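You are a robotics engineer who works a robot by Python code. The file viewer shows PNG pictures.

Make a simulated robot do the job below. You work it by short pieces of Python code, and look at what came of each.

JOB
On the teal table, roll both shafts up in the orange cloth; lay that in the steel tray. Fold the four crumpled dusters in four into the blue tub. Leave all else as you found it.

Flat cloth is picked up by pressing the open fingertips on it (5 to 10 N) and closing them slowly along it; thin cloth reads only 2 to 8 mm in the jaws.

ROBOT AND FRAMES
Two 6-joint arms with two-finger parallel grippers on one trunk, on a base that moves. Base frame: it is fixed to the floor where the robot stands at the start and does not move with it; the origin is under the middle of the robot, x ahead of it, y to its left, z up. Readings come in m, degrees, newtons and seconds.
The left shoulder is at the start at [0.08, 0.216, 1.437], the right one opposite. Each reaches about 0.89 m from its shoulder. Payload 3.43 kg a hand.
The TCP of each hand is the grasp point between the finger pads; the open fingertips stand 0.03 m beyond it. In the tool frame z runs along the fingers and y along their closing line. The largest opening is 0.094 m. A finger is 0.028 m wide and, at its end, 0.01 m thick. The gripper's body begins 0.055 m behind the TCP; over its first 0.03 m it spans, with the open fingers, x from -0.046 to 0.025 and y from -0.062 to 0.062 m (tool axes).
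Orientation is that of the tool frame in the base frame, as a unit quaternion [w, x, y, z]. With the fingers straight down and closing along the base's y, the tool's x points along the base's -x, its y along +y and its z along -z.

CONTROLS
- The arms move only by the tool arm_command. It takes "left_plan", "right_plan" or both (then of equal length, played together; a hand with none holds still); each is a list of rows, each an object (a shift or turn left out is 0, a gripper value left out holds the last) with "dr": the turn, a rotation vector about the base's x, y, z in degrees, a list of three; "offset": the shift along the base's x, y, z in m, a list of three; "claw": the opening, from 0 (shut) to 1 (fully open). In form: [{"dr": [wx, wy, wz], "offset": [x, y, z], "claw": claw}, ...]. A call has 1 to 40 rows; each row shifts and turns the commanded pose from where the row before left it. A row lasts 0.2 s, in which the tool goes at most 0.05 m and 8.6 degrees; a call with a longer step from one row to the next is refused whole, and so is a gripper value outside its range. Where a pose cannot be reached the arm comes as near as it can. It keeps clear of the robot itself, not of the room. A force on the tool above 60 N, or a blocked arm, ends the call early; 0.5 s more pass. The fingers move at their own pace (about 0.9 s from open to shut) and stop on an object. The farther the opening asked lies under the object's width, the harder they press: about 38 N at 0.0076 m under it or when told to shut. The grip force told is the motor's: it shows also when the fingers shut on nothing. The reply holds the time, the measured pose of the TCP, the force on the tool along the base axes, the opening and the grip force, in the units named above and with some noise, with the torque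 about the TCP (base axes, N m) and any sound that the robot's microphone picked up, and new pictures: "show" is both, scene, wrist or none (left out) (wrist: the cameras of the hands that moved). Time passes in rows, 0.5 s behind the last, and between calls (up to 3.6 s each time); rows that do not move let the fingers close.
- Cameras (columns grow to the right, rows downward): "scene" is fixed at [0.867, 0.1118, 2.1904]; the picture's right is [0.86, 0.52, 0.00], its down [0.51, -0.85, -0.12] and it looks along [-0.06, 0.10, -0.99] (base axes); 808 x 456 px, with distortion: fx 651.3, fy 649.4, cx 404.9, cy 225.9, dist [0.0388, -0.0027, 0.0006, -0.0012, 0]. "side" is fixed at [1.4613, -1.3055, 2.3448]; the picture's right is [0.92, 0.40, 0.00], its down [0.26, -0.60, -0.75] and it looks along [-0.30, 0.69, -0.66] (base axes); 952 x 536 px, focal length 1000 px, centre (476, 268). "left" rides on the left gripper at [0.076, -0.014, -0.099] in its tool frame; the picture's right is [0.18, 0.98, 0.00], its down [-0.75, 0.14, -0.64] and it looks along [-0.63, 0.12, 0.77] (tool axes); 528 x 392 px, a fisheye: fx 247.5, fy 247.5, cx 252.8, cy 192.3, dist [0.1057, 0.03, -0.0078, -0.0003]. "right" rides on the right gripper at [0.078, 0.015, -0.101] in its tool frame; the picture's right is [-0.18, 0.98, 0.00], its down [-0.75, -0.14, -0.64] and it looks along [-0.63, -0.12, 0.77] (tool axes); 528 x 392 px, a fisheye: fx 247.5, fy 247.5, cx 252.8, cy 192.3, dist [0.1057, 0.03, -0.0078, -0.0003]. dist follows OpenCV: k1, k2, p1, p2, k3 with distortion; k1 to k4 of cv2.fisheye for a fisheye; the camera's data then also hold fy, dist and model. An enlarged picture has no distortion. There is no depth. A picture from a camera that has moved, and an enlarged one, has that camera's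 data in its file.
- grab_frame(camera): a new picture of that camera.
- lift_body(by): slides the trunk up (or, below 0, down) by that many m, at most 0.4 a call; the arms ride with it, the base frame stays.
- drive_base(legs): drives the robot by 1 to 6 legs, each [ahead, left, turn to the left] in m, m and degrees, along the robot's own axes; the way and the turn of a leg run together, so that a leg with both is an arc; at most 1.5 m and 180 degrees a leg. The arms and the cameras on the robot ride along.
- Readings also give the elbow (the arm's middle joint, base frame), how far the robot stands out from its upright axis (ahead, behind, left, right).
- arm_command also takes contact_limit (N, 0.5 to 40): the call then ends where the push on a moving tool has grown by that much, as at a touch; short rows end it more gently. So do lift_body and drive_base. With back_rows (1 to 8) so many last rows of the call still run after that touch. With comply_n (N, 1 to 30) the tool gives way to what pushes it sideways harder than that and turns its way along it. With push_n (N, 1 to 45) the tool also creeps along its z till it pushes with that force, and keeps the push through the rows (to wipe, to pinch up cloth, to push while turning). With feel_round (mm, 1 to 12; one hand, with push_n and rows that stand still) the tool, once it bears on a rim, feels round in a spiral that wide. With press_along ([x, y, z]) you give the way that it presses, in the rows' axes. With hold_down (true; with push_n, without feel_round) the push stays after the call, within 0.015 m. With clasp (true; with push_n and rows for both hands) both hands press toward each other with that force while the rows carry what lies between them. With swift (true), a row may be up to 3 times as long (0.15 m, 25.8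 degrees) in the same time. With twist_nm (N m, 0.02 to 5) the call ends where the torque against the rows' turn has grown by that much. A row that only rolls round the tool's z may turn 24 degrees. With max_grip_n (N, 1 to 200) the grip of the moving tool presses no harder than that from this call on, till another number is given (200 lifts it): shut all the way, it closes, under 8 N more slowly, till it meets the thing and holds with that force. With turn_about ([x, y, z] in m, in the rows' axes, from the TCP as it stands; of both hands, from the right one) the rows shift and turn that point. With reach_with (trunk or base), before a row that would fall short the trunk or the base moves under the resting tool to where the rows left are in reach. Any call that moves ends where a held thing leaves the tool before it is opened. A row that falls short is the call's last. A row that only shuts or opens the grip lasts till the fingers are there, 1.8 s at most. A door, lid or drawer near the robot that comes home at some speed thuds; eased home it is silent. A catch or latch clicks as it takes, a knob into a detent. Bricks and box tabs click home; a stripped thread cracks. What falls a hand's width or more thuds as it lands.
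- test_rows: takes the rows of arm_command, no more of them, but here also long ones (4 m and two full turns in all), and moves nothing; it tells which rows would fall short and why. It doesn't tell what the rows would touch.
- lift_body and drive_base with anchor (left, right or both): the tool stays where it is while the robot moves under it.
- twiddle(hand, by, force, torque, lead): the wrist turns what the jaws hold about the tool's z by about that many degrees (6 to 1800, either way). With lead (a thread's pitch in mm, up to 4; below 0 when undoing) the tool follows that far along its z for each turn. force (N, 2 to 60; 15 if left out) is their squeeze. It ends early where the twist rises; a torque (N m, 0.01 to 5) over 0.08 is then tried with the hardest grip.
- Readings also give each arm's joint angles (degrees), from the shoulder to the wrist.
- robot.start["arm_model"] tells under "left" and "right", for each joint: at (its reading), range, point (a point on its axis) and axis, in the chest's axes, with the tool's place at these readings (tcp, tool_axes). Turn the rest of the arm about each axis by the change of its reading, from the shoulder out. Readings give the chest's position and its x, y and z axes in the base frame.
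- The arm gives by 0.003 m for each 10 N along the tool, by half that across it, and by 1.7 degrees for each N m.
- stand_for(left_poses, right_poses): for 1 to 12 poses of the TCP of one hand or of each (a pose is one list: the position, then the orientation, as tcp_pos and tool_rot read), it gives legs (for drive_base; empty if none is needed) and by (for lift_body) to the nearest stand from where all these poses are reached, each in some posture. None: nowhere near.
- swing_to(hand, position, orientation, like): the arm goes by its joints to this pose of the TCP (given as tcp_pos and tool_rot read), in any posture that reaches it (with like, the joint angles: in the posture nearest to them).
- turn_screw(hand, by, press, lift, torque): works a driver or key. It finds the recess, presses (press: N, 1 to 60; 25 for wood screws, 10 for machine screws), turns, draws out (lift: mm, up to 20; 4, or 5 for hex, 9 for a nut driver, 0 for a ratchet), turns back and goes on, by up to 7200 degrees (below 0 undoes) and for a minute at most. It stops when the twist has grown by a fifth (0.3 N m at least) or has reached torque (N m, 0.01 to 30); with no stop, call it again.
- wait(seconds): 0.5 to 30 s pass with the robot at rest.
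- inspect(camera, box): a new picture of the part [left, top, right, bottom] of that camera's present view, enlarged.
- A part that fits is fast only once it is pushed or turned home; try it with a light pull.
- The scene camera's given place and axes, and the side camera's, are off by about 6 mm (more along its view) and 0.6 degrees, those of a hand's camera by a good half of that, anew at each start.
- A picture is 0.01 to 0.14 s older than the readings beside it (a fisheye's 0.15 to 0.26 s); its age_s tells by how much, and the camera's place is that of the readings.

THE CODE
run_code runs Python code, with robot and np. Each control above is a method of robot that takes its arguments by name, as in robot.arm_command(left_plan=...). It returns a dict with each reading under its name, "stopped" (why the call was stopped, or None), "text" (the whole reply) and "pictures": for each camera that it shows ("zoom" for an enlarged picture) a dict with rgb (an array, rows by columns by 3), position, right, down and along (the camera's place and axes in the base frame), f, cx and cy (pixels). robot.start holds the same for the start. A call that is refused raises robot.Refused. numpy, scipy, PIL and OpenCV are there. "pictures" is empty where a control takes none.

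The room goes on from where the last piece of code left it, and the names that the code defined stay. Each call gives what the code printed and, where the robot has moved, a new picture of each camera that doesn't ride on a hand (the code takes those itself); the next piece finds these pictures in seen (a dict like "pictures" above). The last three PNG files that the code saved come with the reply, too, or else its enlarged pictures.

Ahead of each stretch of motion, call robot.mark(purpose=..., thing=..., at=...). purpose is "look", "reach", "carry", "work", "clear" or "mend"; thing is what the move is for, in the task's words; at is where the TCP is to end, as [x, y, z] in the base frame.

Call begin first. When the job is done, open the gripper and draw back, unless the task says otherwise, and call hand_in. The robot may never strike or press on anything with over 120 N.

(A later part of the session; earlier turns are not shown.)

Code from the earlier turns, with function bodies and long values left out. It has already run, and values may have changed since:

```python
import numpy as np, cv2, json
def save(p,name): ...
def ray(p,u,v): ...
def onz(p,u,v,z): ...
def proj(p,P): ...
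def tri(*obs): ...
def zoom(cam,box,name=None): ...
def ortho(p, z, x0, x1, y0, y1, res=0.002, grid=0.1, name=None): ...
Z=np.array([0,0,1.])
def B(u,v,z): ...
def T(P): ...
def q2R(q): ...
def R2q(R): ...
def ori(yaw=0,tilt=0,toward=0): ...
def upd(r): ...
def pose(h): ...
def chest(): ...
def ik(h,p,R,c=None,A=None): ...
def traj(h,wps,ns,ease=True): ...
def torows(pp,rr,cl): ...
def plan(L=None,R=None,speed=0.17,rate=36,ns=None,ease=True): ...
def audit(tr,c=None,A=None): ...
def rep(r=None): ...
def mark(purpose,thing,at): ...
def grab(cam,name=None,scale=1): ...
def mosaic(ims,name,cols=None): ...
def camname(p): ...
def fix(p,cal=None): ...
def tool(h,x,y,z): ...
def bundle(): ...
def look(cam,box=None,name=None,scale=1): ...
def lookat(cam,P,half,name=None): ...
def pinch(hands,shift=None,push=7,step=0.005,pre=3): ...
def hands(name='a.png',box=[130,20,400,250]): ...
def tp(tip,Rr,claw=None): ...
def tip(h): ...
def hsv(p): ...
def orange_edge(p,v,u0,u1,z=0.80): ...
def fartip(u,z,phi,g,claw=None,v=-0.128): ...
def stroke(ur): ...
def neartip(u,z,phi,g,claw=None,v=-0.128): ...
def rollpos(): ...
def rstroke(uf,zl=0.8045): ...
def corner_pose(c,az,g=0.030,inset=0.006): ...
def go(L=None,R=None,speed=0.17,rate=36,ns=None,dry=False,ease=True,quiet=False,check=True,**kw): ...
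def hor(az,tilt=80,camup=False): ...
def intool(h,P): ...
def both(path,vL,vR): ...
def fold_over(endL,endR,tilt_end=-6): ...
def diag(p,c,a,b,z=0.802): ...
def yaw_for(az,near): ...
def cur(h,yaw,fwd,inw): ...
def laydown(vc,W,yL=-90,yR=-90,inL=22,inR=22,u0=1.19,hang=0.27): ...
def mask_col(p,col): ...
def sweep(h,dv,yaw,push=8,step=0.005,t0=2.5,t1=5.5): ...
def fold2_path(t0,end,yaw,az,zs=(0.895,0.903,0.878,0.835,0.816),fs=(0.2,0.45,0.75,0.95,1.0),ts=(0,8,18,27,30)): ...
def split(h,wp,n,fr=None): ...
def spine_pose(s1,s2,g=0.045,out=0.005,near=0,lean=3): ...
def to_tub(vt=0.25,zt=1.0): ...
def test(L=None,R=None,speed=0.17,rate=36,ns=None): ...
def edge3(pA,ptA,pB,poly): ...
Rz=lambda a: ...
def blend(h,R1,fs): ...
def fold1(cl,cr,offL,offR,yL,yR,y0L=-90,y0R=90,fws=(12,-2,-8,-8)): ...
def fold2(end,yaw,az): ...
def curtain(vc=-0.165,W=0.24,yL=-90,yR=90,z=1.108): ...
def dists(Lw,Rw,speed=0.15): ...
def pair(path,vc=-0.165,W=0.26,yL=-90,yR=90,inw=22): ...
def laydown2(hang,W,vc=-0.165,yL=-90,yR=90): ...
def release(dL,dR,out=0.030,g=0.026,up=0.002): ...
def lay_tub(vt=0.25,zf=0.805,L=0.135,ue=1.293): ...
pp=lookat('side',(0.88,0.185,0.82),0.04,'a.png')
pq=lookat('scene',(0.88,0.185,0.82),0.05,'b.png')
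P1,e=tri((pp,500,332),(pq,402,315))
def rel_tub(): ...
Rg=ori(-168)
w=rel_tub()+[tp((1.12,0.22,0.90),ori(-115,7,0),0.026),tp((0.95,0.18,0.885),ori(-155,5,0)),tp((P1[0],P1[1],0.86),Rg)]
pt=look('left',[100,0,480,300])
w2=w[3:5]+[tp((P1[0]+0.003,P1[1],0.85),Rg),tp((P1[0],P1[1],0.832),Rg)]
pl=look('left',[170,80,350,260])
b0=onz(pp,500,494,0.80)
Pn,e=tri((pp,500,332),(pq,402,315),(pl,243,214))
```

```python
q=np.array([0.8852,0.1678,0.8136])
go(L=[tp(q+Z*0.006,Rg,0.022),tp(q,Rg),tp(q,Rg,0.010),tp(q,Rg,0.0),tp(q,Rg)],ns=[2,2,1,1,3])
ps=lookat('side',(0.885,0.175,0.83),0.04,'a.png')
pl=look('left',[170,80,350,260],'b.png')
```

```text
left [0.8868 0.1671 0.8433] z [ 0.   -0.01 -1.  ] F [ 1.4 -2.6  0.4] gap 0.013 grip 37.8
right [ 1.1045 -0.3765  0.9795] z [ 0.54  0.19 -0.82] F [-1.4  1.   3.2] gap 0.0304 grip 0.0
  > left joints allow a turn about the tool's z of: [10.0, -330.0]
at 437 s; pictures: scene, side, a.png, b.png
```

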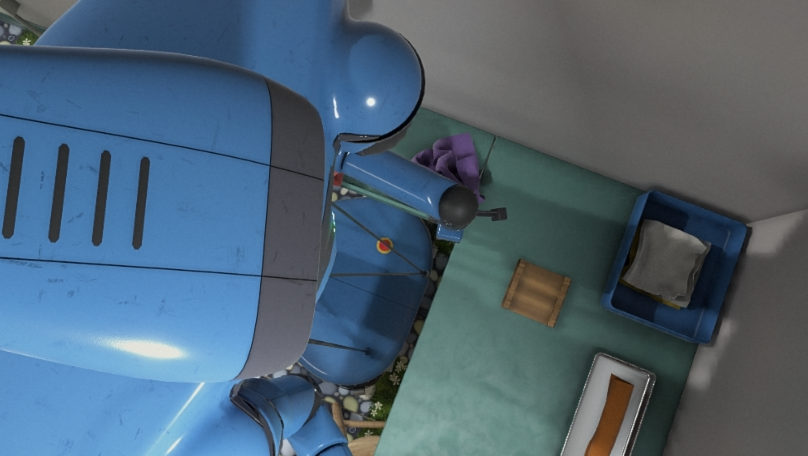

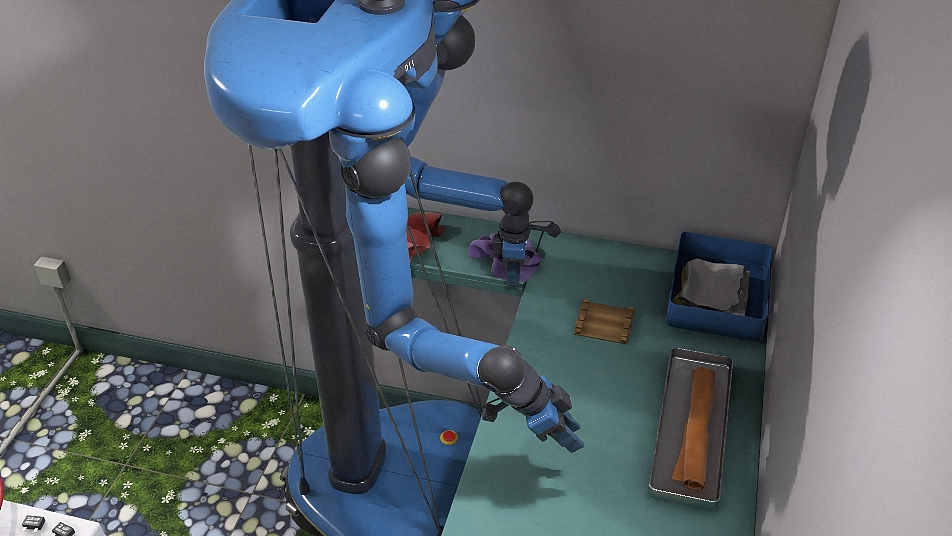

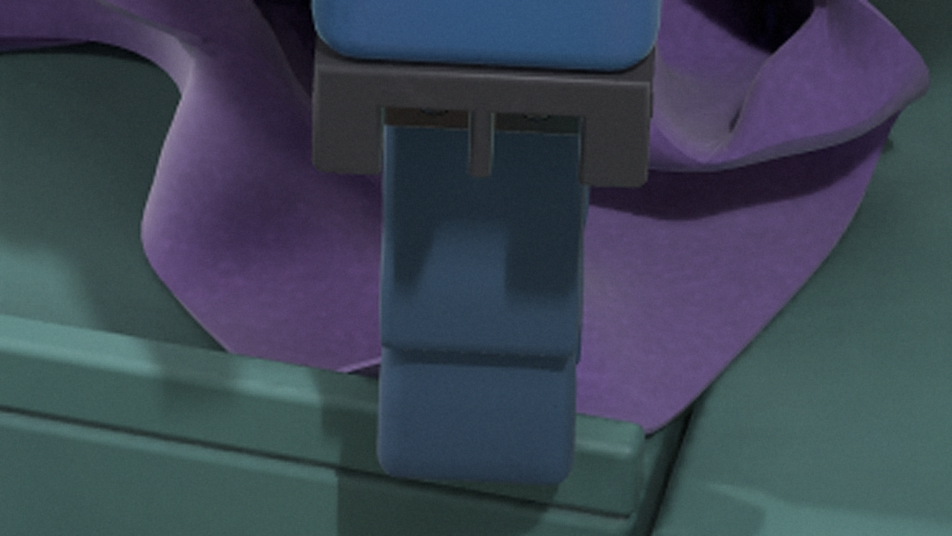

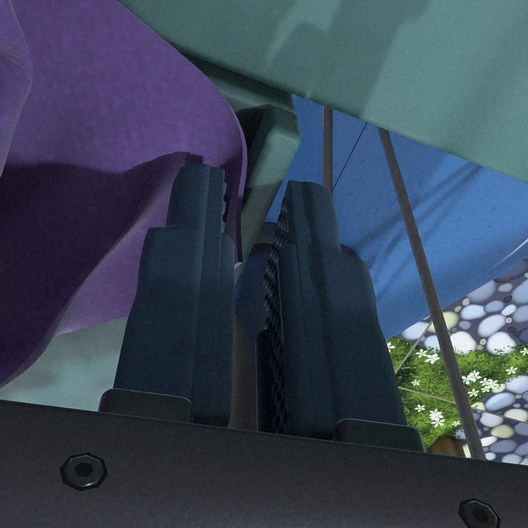

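```python
mark('mend','purple duster',tp((0.8852,0.1705,0.816),Rg)[0])
Rg=ori(-171)
go(L=[tp((0.8858,0.1675,0.8140),ori(-168),0.019),tp((0.8852,0.1685,0.8195),ori(-169)),tp((0.8852,0.1705,0.8190),Rg,0.013)],ns=[2,2,2])
pl0=look('left',[170,80,350,260])
r=upd(robot.arm_command(left_plan=[{'offset':[0,0,0]}]*4,push_n=4)); rep(r)
pl=look('left',[170,80,350,260]); mosaic([pl0,pl],'b.png')
```

```text
left [0.8847 0.1716 0.8492] z [-0.  0. -1.] F [ 0.3 -1.1  1.1] gap 0.013 grip 0.1
right [ 1.1041 -0.3763  0.9798] z [ 0.54  0.19 -0.82] F [-2.4  0.8  2.2] gap 0.0304 grip 0.1
  > left joints allow a turn about the tool's z of: [0.0, -330.0]
left [0.8844 0.1721 0.8469] z [-0.    0.01 -1.  ] F [-0.1 -1.   1.2] gap 0.013 grip 0.1
right [ 1.1042 -0.3763  0.9798] z [ 0.54  0.19 -0.82] F [-2.4  0.9  2.2] gap 0.0304 grip 0.0
  > left joints allow a turn about the tool's z of: [0.0, -330.0]
b.png tile 528 528
at 440 s; pictures: scene, side, b.png
```

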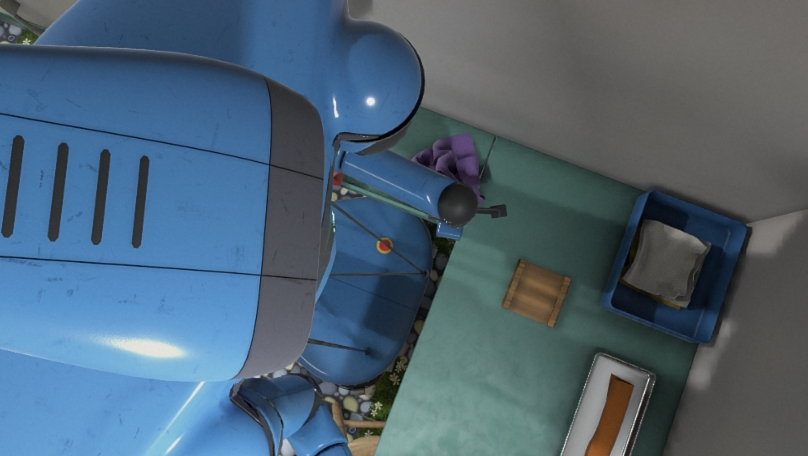

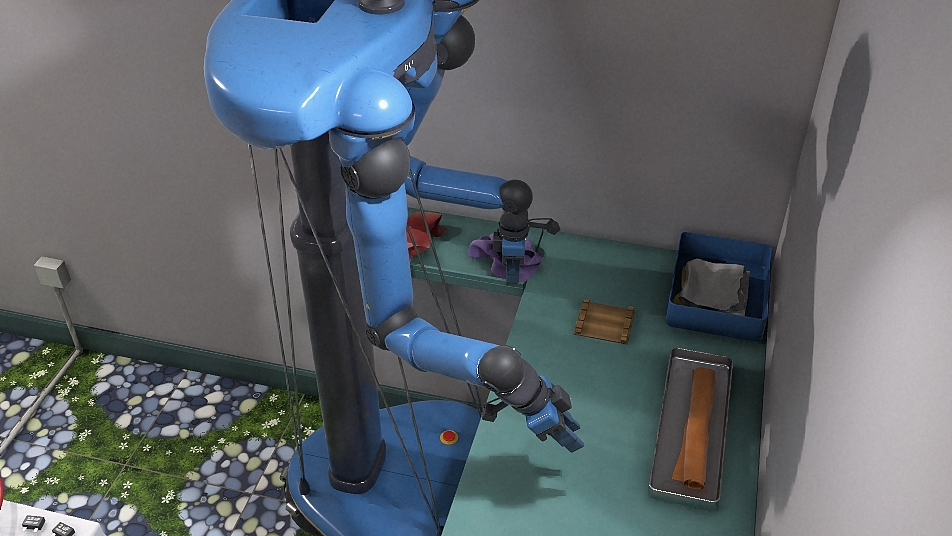

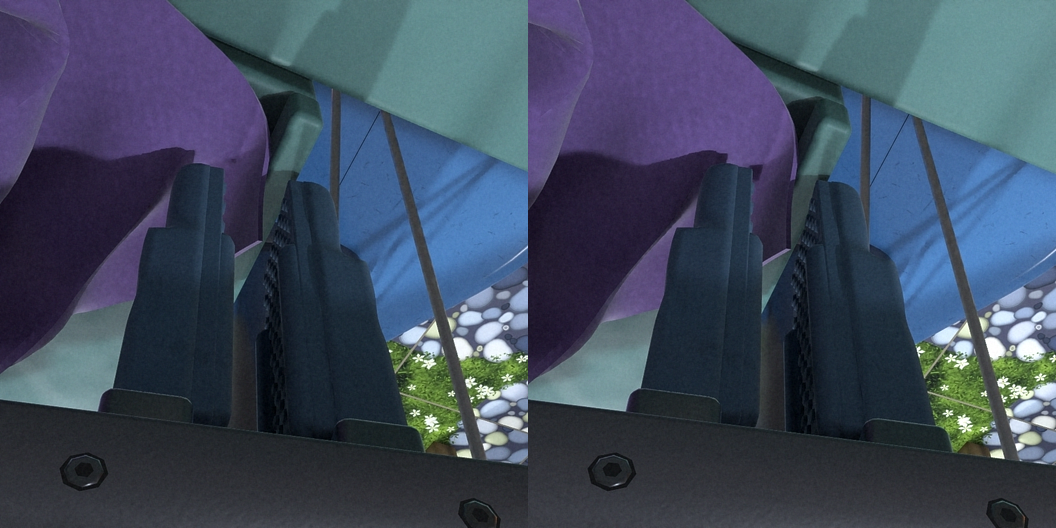

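```python
r=upd(robot.arm_command(left_plan=[{'offset':[0,0,0]},{'offset':[0,0,0]},{'claw':0.0},{'offset':[0,0,0]}],push_n=4)); rep(r)
pl=look('left',[170,80,350,260],'b.png')
ps=lookat('side',(0.885,0.175,0.83),0.04,'a.png')
```

```text
left [0.8839 0.174  0.8453] z [-0.    0.01 -1.  ] F [-0.6  5.3  1.4] gap 0.0018 grip 37.8
right [ 1.1041 -0.3757  0.9799] z [ 0.54  0.19 -0.82] F [-2.1  0.9  1. ] gap 0.0304 grip 0.0
  > left joints allow a turn about the tool's z of: [0.0, -330.0]
at 442 s; pictures: scene, side, b.png, a.png
```

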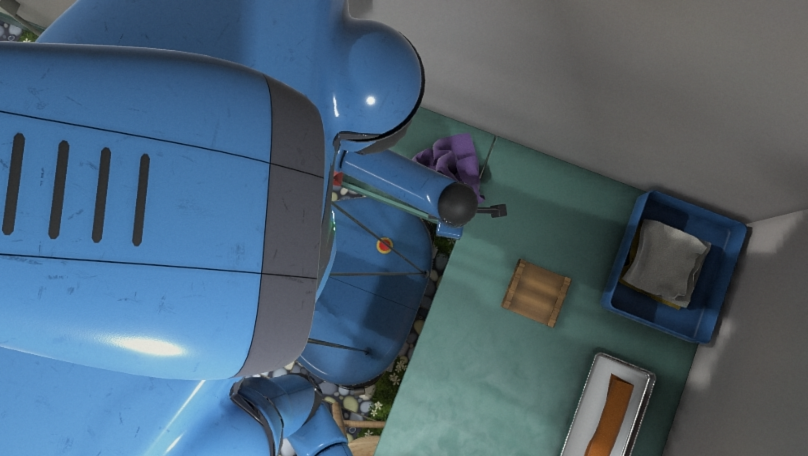

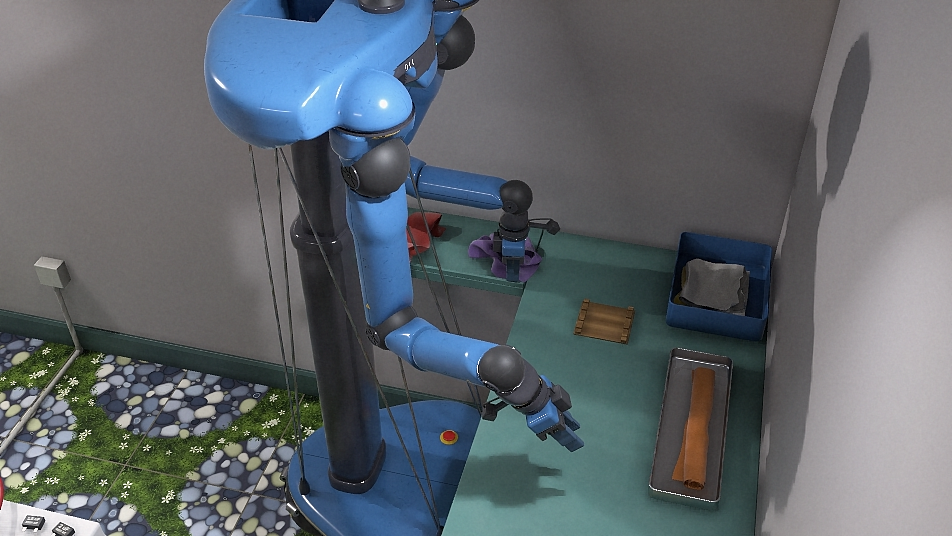

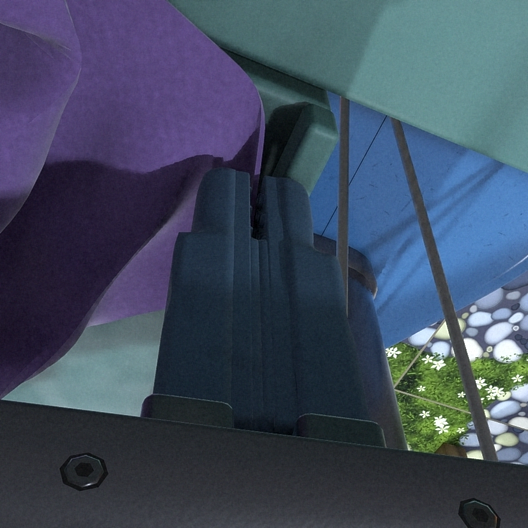

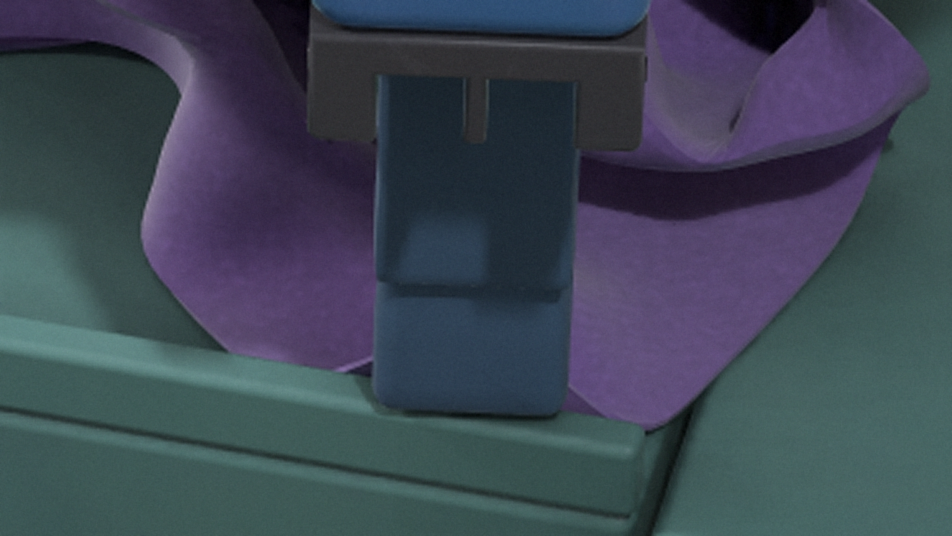

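```python
Lw=[tp((0.897,0.188,0.865),ori(-168,0,0)),tp((0.98,0.215,0.925),ori(-150,14,0)),tp((1.085,0.235,1.025),ori(-136,39,-4)),tp((1.175,0.225,1.17),ori(-126,61,-16)),tp((1.195,0.17,1.235),ori(-124,70,-26)),tp((1.20,0.03,1.238),ori(-126,71,-36))]
Rw=split('right',tp((1.12,-0.16,0.955),hor(32,64),0.042),6,[0,0.1,0.3,0.55,0.8,1])
test(Lw,Rw,[0.1,0.16,0.18,0.18,0.15,0.12])
```

```text
[3 4 5 5 3 6] 26 every row is in reach
left jmin [  -5.  -33.  126.   -1. -103. -169.] jmax [  21.   12.  144.   40.  -85. -104.] jend [  -5.   12.  141.   29.  -85. -104.] elbow vmax 0.218 zmin 1.033 wrist vmax 0.285 cam vmax 0.328 zmin 0.944
right jmin [  7. -24. 122.  27. -94. -54.] jmax [ 33.  -4. 125.  47. -51. -46.] jend [  7. -24. 122.  47. -51. -54.] elbow vmax -0.218 zmin 1.033 wrist vmax -0.272 cam vmax -0.228 zmin 0.942
at 442 s; pictures: scene, side
```

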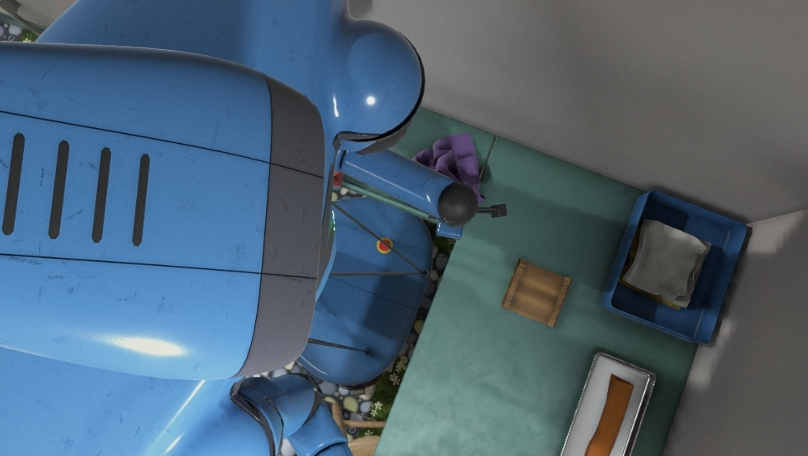

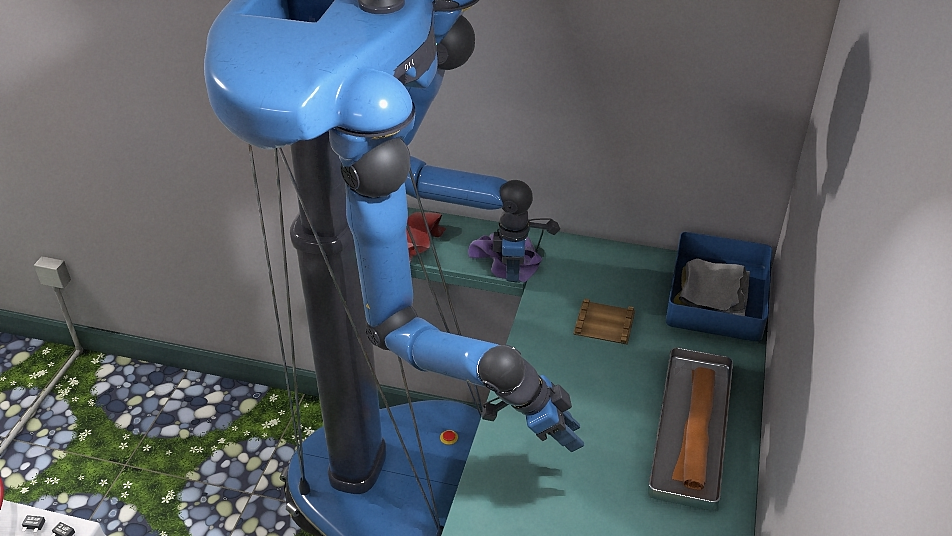

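```python
mark('work','purple duster',Lw[-1][0])
go(L=Lw,R=Rw,speed=[0.1,0.16,0.18,0.18,0.15,0.12])
```

```text
left [1.1775 0.0439 1.2477] z [ 0.77 -0.55 -0.32] F [2.4 2.1 2.2] gap 0.0018 grip 37.7
right [ 1.0966 -0.1752  0.9675] z [ 0.76  0.48 -0.44] F [-2.8  0.7  4.3] gap 0.0422 grip 0.1
  > left joints allow a turn about the tool's z of: [60.0, -270.0]
  > right joints allow a turn about the tool's z of: [220.0, -120.0]
at 447 s; pictures: scene, side
```

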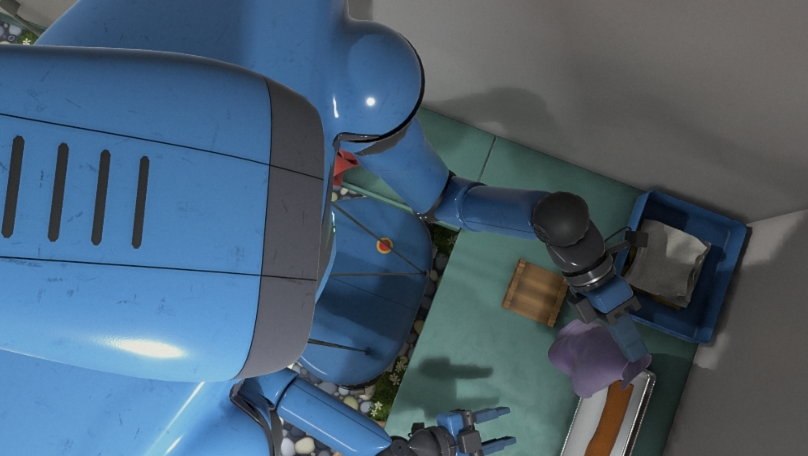

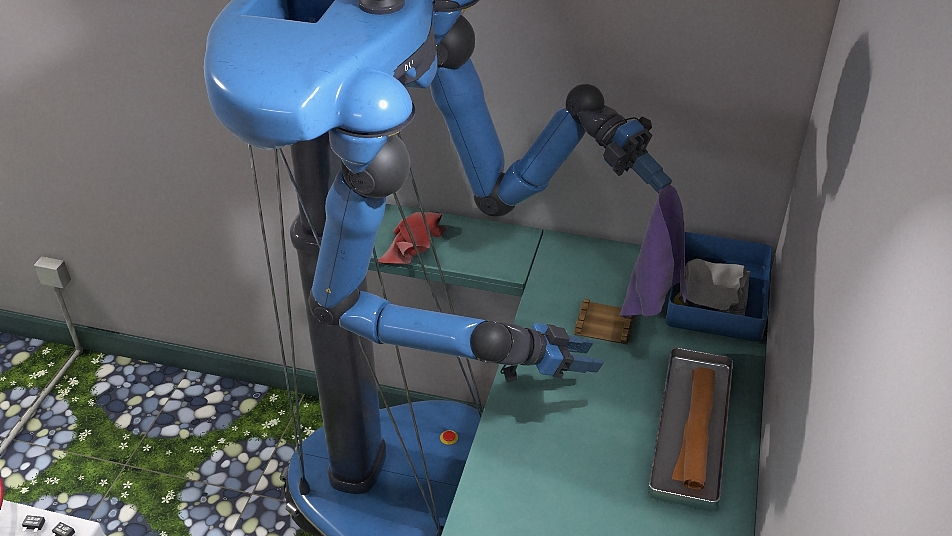

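```python
ps=lookat('side',(1.19,0.03,1.02),0.16,'a.png')
pr=look('right',[180,0,460,260],'b.png')
pc=lookat('scene',(1.18,0.02,0.98),0.1,'c.png')
```

```text
at 450 s; pictures: a.png, b.png, c.png
```

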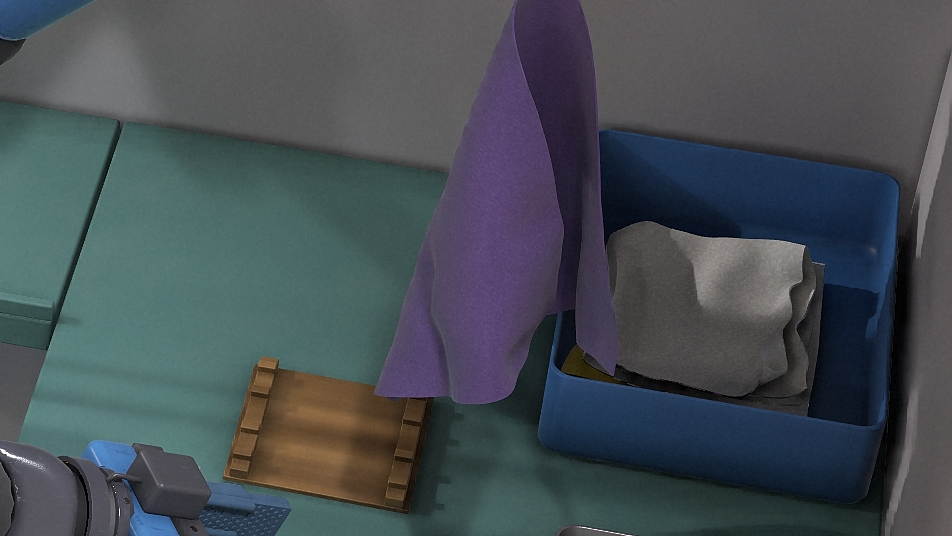

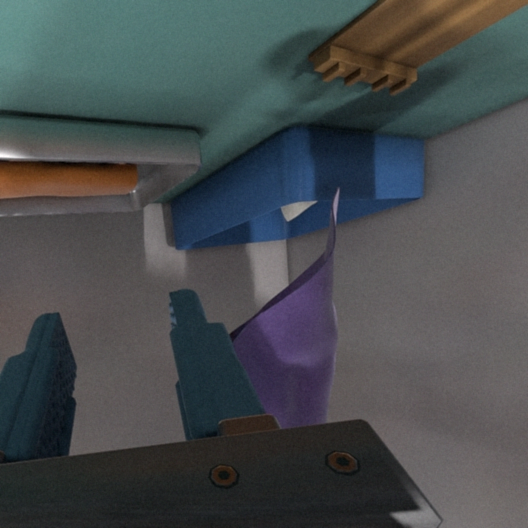

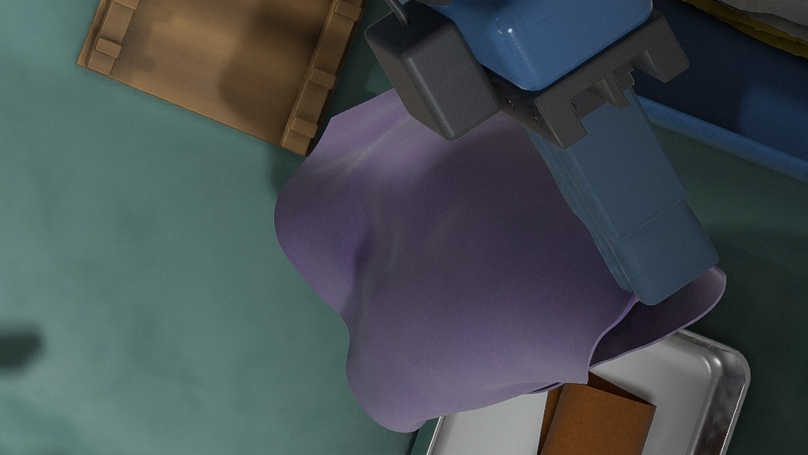

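```python
ps=lookat('side',(1.22,0.0,0.98),0.07,'a.png')
pl=look('left',[0,0,330,300],'b.png')
pc=lookat('scene',(1.22,0.0,0.98),0.055,'c.png')
```

```text
at 454 s; pictures: a.png, b.png, c.png
```

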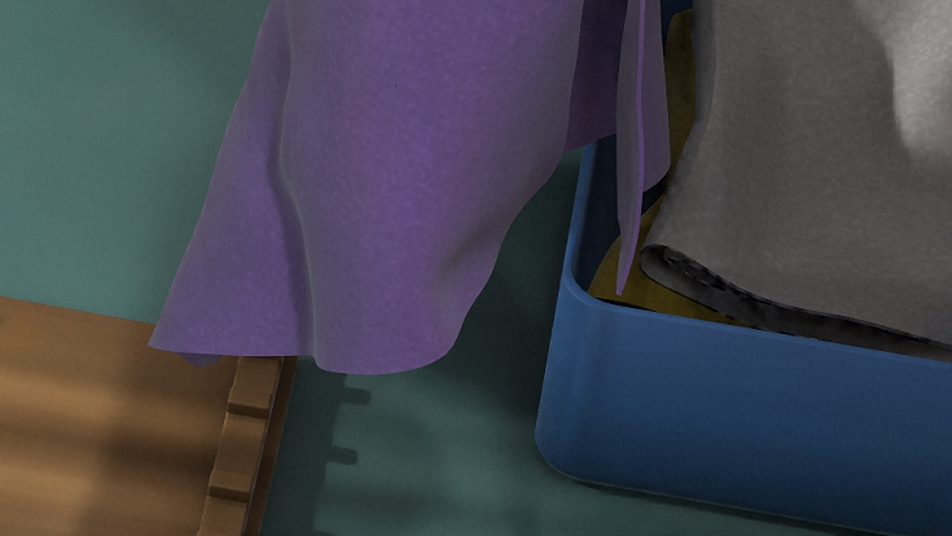

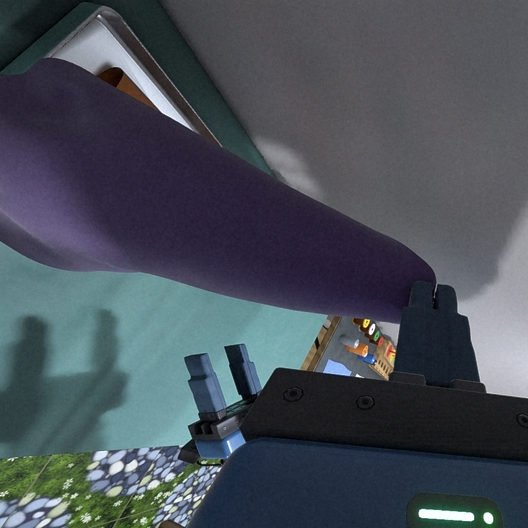

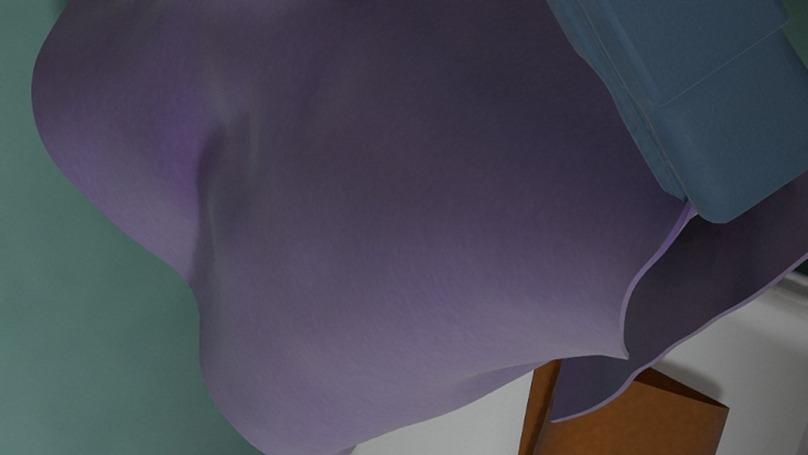

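```python
C,e=tri((ps,619,293),(pc,552,422)); print(C,e)
print(edge3(pc,(600,403),ps,[(619,293),(632,255),(640,200),(642,0)]))
print(edge3(pc,(640,367),ps,[(619,293),(632,255),(640,200),(642,0)]))
ps=lookat('side',(1.22,0.0,0.98),0.07,'a.png')
pc=lookat('scene',(1.22,0.0,0.98),0.055,'c.png')
```

```text
[ 1.2559 -0.028   1.0056] 0.0005324828622361484
(array([ 1.2567, -0.0201,  1.0304]), np.float64(0.00011476818466907528))
(array([ 1.2513, -0.01  ,  1.064 ]), np.float64(0.00015627359773836725))
at 454 s; pictures: a.png, c.png
```

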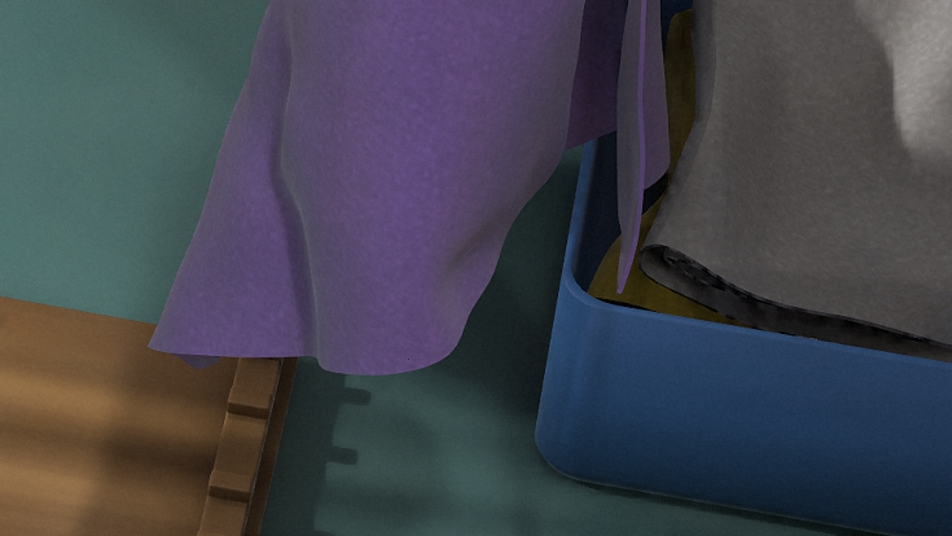

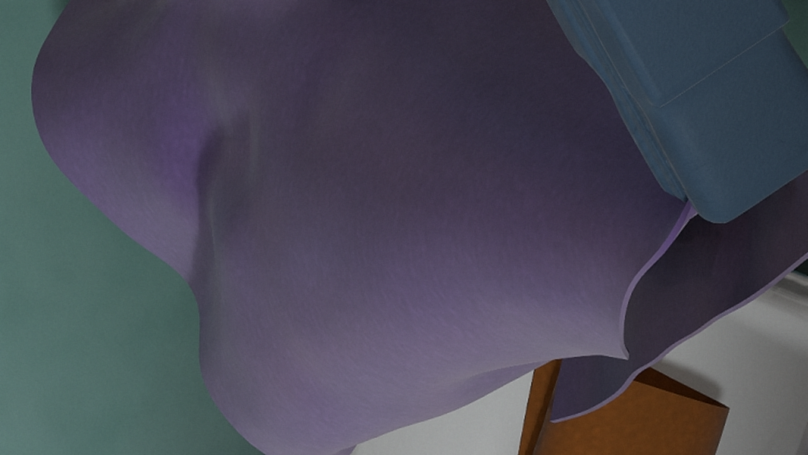

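```python
Rg=hor(88,83); zdir=Rg.as_matrix()[:,2]; ydir=Rg.as_matrix()[:,1]
tgt=np.array([1.2575,-0.003,1.016])
Rw=[tp((1.205,-0.125,0.995),hor(64,76),0.028),tp(tgt-zdir*0.062,Rg),tp(tgt-zdir*0.036,Rg)]
test(None,Rw+[tp(tgt,Rg)],0.15)
mark('reach','purple duster',tp(tgt,Rg)[0])
go(R=Rw,speed=[0.16,0.14,0.07])
pr=look('right',[170,60,390,280]); pc=lookat('scene',(1.25,-0.02,1.0),0.055)
mosaic([pr,pc],'a.png')
```

```text
[5 4 1 2] 12 every row is in reach
right jmin [ -1. -24.  61.  47. -94. -91.] jmax [ 13.  27. 122.  83. -51. -53.] jend [ -1.  27.  61.  83. -87. -91.] elbow vmax -0.231 zmin 1.033 wrist vmax -0.236 cam vmax -0.142 zmin 0.942
left [1.1778 0.0444 1.2472] z [ 0.77 -0.56 -0.32] F [2.2 1.1 1.5] gap 0.0018 grip 38.1
right [ 1.2557 -0.0677  1.0249] z [ 0.03  0.99 -0.12] F [-3.   1.6  1.8] gap 0.0284 grip 0.1
  > right joints allow a turn about the tool's z of: [260.0, -80.0]
a.png tile 808 528
at 457 s; pictures: scene, side, a.png
```

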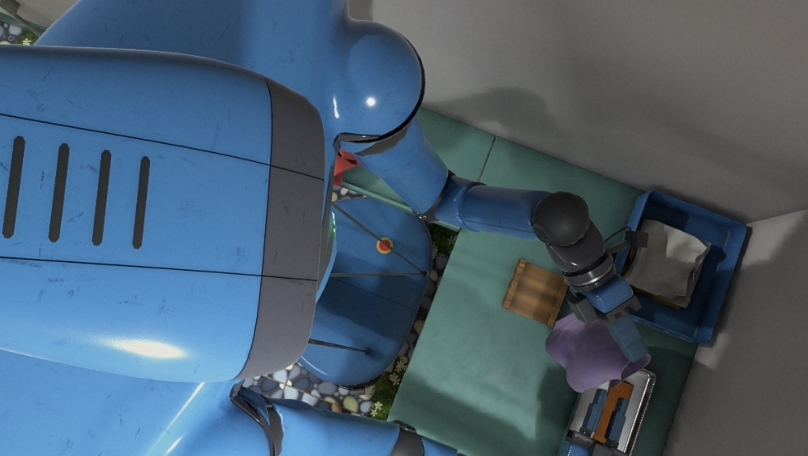

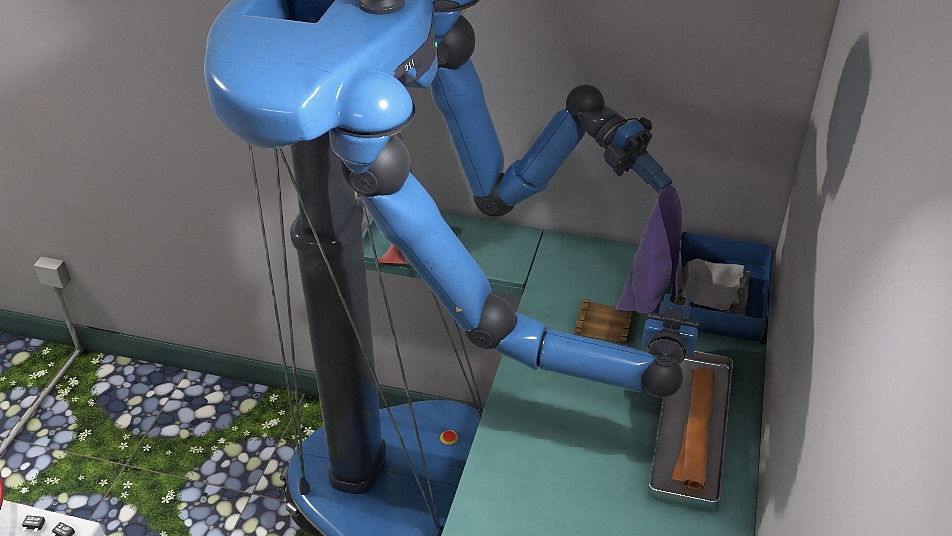

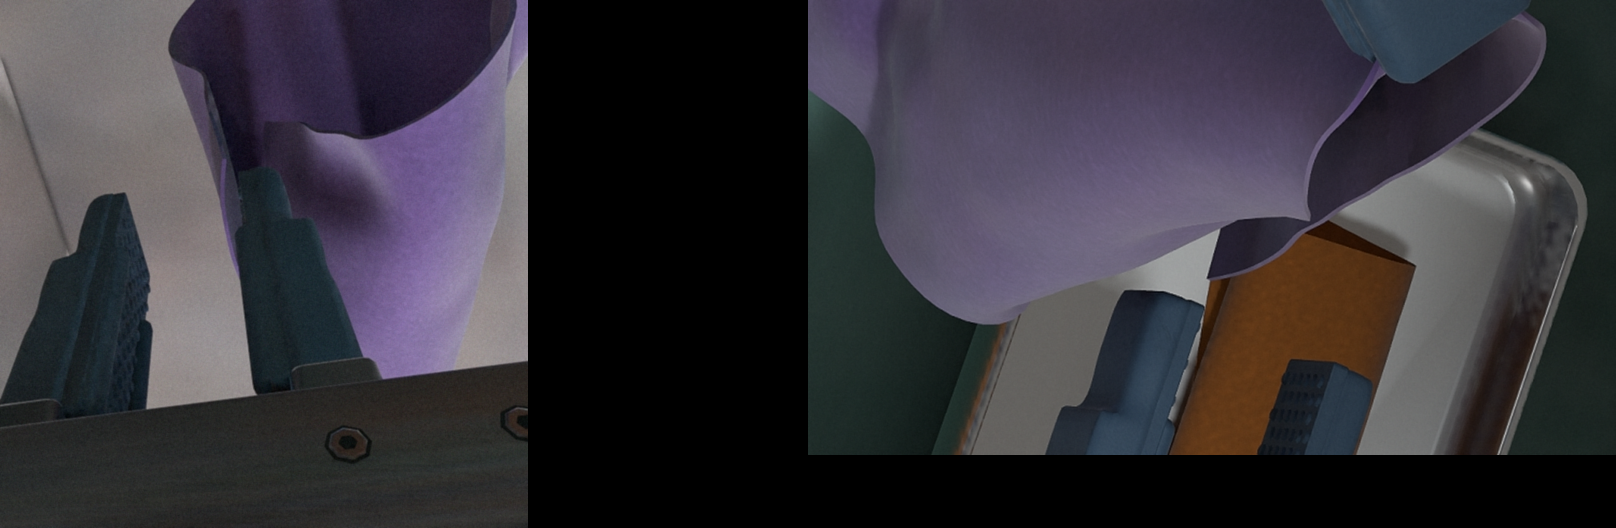

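```python
C,e=tri((pr,226,160),(pc,402,278)); print(C,e,intool('right',C))
for q in [(208,72),(178,60)]: 
    X,e=edge3(pr,q,pc,[(402,278),(412,220),(430,150),(520,60)]); print(X,e,intool('right',X))
print(edge3(pr,(360,137),pc,[(420,220),(330,262),(210,318),(180,322)]))
ps=lookat('side',(1.24,0.0,1.0),0.05,'a.png')
```

```text
[ 1.2469 -0.0295  1.0081] 0.002661185293491826 [0.0123 0.0099 0.0396]
[ 1.2494 -0.0005  0.9895] 0.0025418824522167247 [0.0274 0.0083 0.0706]
[ 1.2546 -0.0071  0.9832] 1.0731948337674691e-05 [0.0344 0.0029 0.0649]
(array([ 1.2139, -0.0547,  0.9998]), np.float64(6.71976536238599e-05))
at 458 s; pictures: a.png
```

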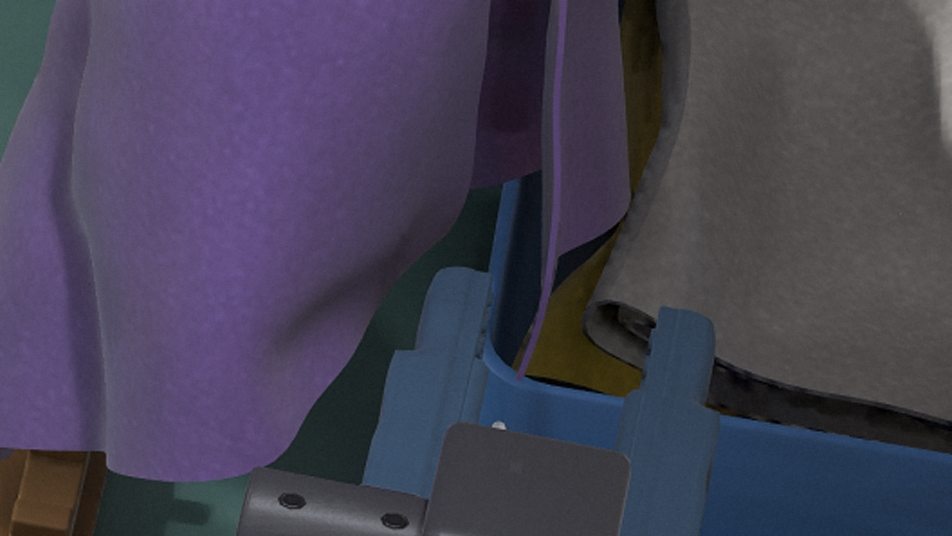

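```python
p0,R0=pose('right'); t1=tip('right')+R0.apply([0.002,0.003,0.034])
t2=t1+ydir*0.002
go(R=[tp(t1-zdir*0.02,Rg),tp(t1,Rg),tp(t2,Rg,0.012),tp(t2,Rg,0.0),tp(t2,Rg)],ns=[1,2,1,1,3])
pr=look('right',[170,60,390,280]); pc=lookat('scene',(1.25,-0.02,1.0),0.055)
mosaic([pr,pc],'a.png'); print(np.linalg.norm(tip('left')-tip('right')))
```

```text
left [1.1778 0.0443 1.2473] z [ 0.77 -0.56 -0.32] F [1.8 1.1 1.7] gap 0.0018 grip 37.8
right [ 1.2514 -0.0348  1.0188] z [ 0.04  0.99 -0.13] F [0.3 2.3 0.7] gap 0.002 grip 38.0
  > right joints allow a turn about the tool's z of: [260.0, -80.0]
a.png tile 808 528
0.2309888112764463
at 460 s; pictures: scene, side, a.png
```

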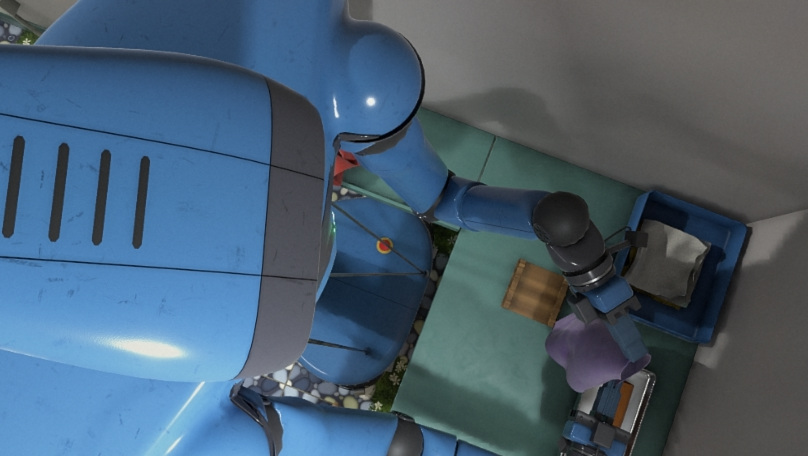

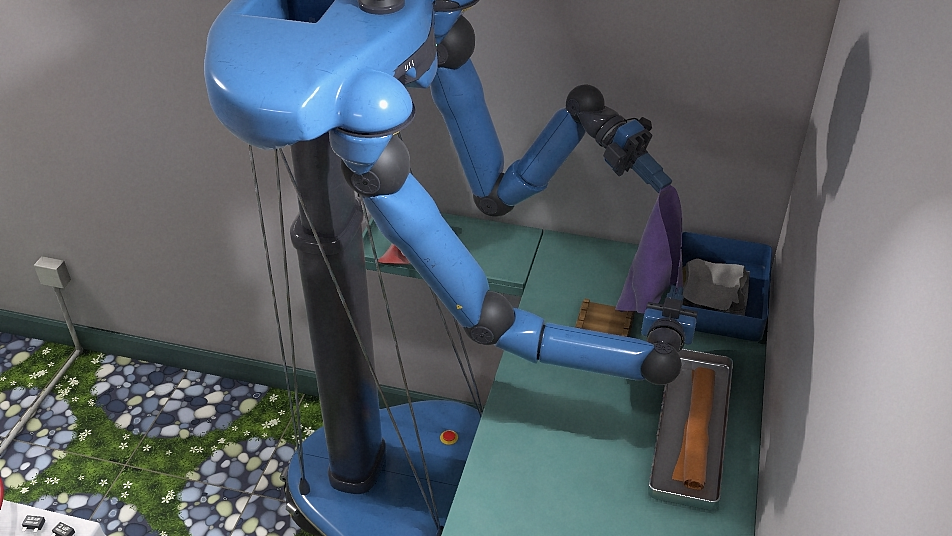

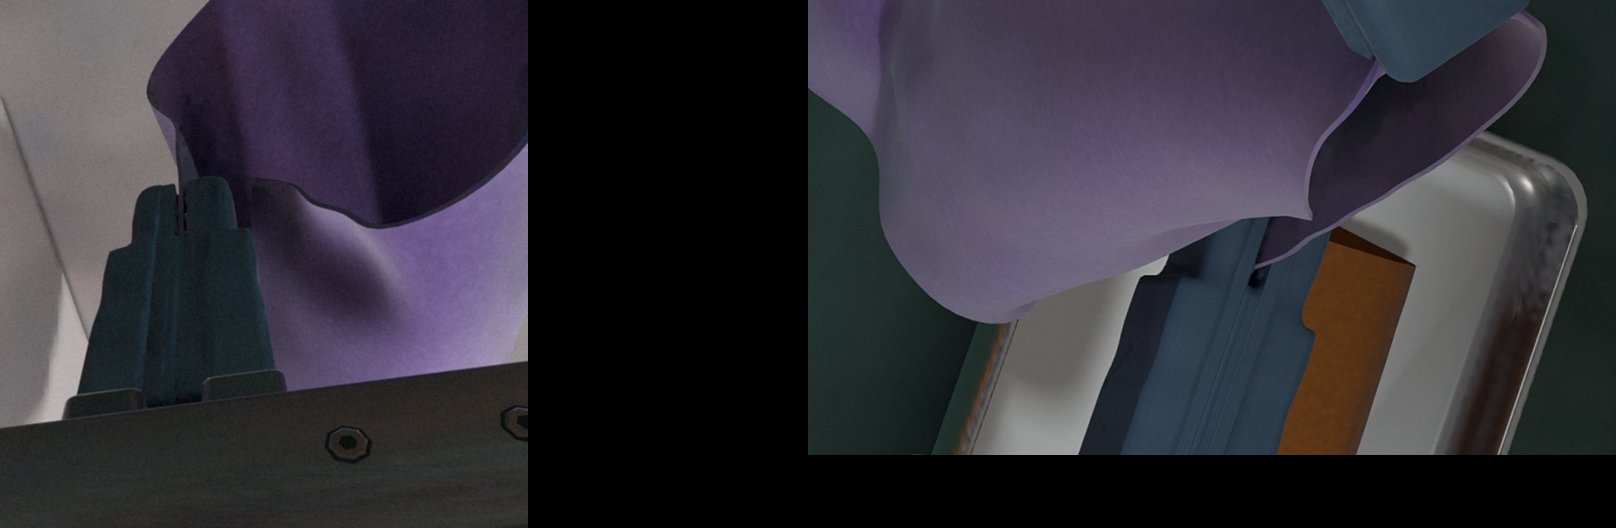

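```python
Lw,Rw=curtain(W=0.226,yL=-183,yR=90,z=1.10); test(Lw,Rw,0.15); dists(Lw,Rw)
```

```text
[5 5 4] 14 every row is in reach
left jmin [ -27.    9.  128.    2.  -90. -165.] jmax [  -5.   13.  141.   29.  -84. -104.] jend [ -27.    9.  128.    2.  -87. -165.] elbow vmax 0.175 zmin 1.044 wrist vmax 0.158 cam vmax 0.164 zmin 1.236
right jmin [  -1.    7.   63.   37. -103. -102.] jmax [ 22.  26. 131.  83. -87. -84.] jend [  22.    7.  131.   37.  -99. -102.] elbow vmax -0.244 zmin 1.042 wrist vmax -0.238 cam vmax -0.144 zmin 0.954
[0.231, 0.226, 0.22, 0.214, 0.21, 0.207, 0.204, 0.199, 0.197, 0.199, 0.202, 0.207, 0.213, 0.22, 0.226]
at 460 s; pictures: scene, side
```

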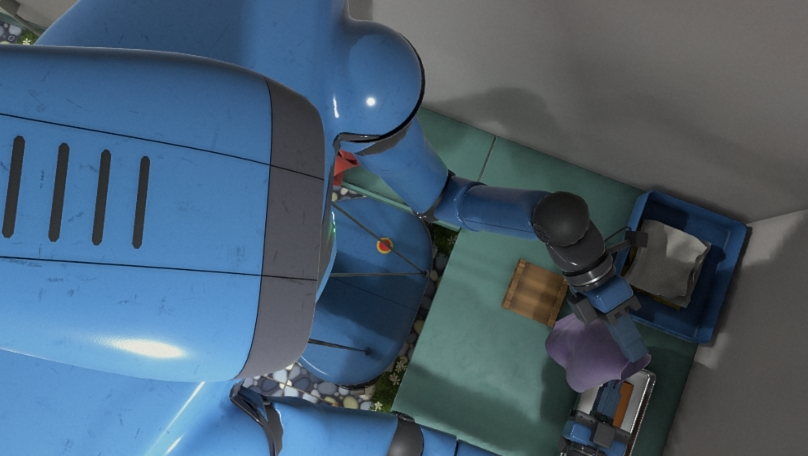

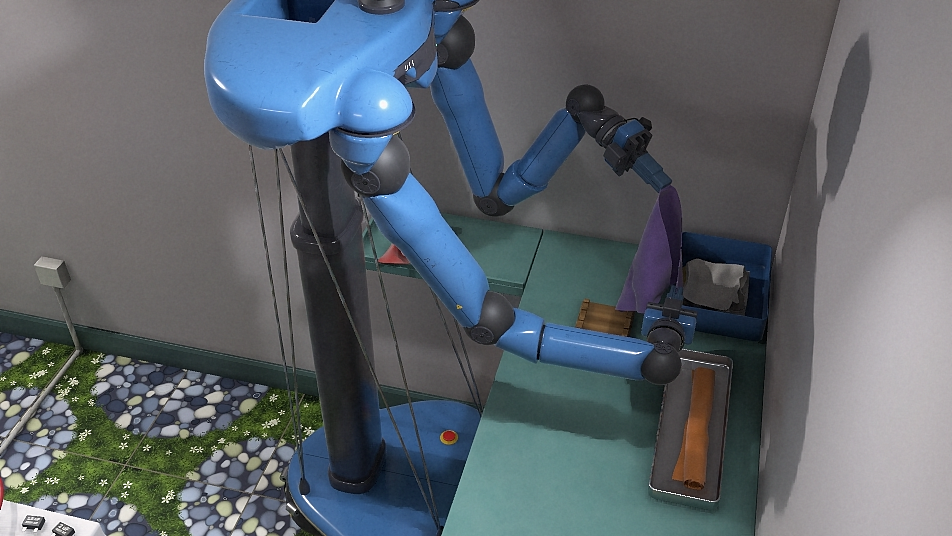

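```python
def curtain(vc=-0.165,W=0.24,yL=-90,yR=90,z=1.108,u=1.215):
    tl,tr_=tip('left'),tip('right'); out=[]
    for h,t,y,sg in (('left',tl,yL,1),('right',tr_,yR,-1)):
        hi=t[2]>=max(tl[2],tr_[2]); e=np.array([u,vc+sg*W/2,z])
        Rs=blend(h,cur(h,y,46,22),[0.4,0.78,1] if (hi and h=='right') else ([0.25,0.65,1] if hi or h=='left' else [0.35,0.72,1]))
        out.append([tp(t+(e-t)*np.array([f,f,g]),R_) for f,g,R_ in zip((0.42,0.82,1),(0.12,0.62,1) if hi else (0.42,0.85,1),Rs)])
    return out
Lw,Rw=curtain(vc=-0.155,W=0.226,yL=-183,yR=90,z=1.10); test(Lw,Rw,0.15)
mark('work','purple duster',Rw[-1][0])
go(L=Lw,R=Rw,speed=[0.15,0.15,0.1])
```

```text
[4 5 4] 13 every row is in reach
left jmin [ -23.   11.  125.    5.  -90. -167.] jmax [  -5.   15.  141.   29.  -84. -104.] jend [ -23.   11.  125.    5.  -86. -167.] elbow vmax 0.175 zmin 1.048 wrist vmax 0.158 cam vmax 0.164 zmin 1.236
right jmin [  -1.    9.   63.   35. -101. -101.] jmax [ 19.  26. 127.  83. -87. -85.] jend [  19.    9.  127.   35.  -97. -101.] elbow vmax -0.244 zmin 1.046 wrist vmax -0.238 cam vmax -0.144 zmin 0.954
left [ 1.1945 -0.0313  1.1199] z [ 0.67 -0.37 -0.64] F [ 2.3 -0.4  1.4] gap 0.0018 grip 38.4
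right [ 1.1947 -0.2788  1.12  ] z [ 0.67  0.38 -0.64] F [-0.3  3.6  4.1] gap 0.002 grip 38.1
  > left joints allow a turn about the tool's z of: [0.0, -340.0]
  > right joints allow a turn about the tool's z of: [270.0, -70.0]
at 464 s; pictures: scene, side
```

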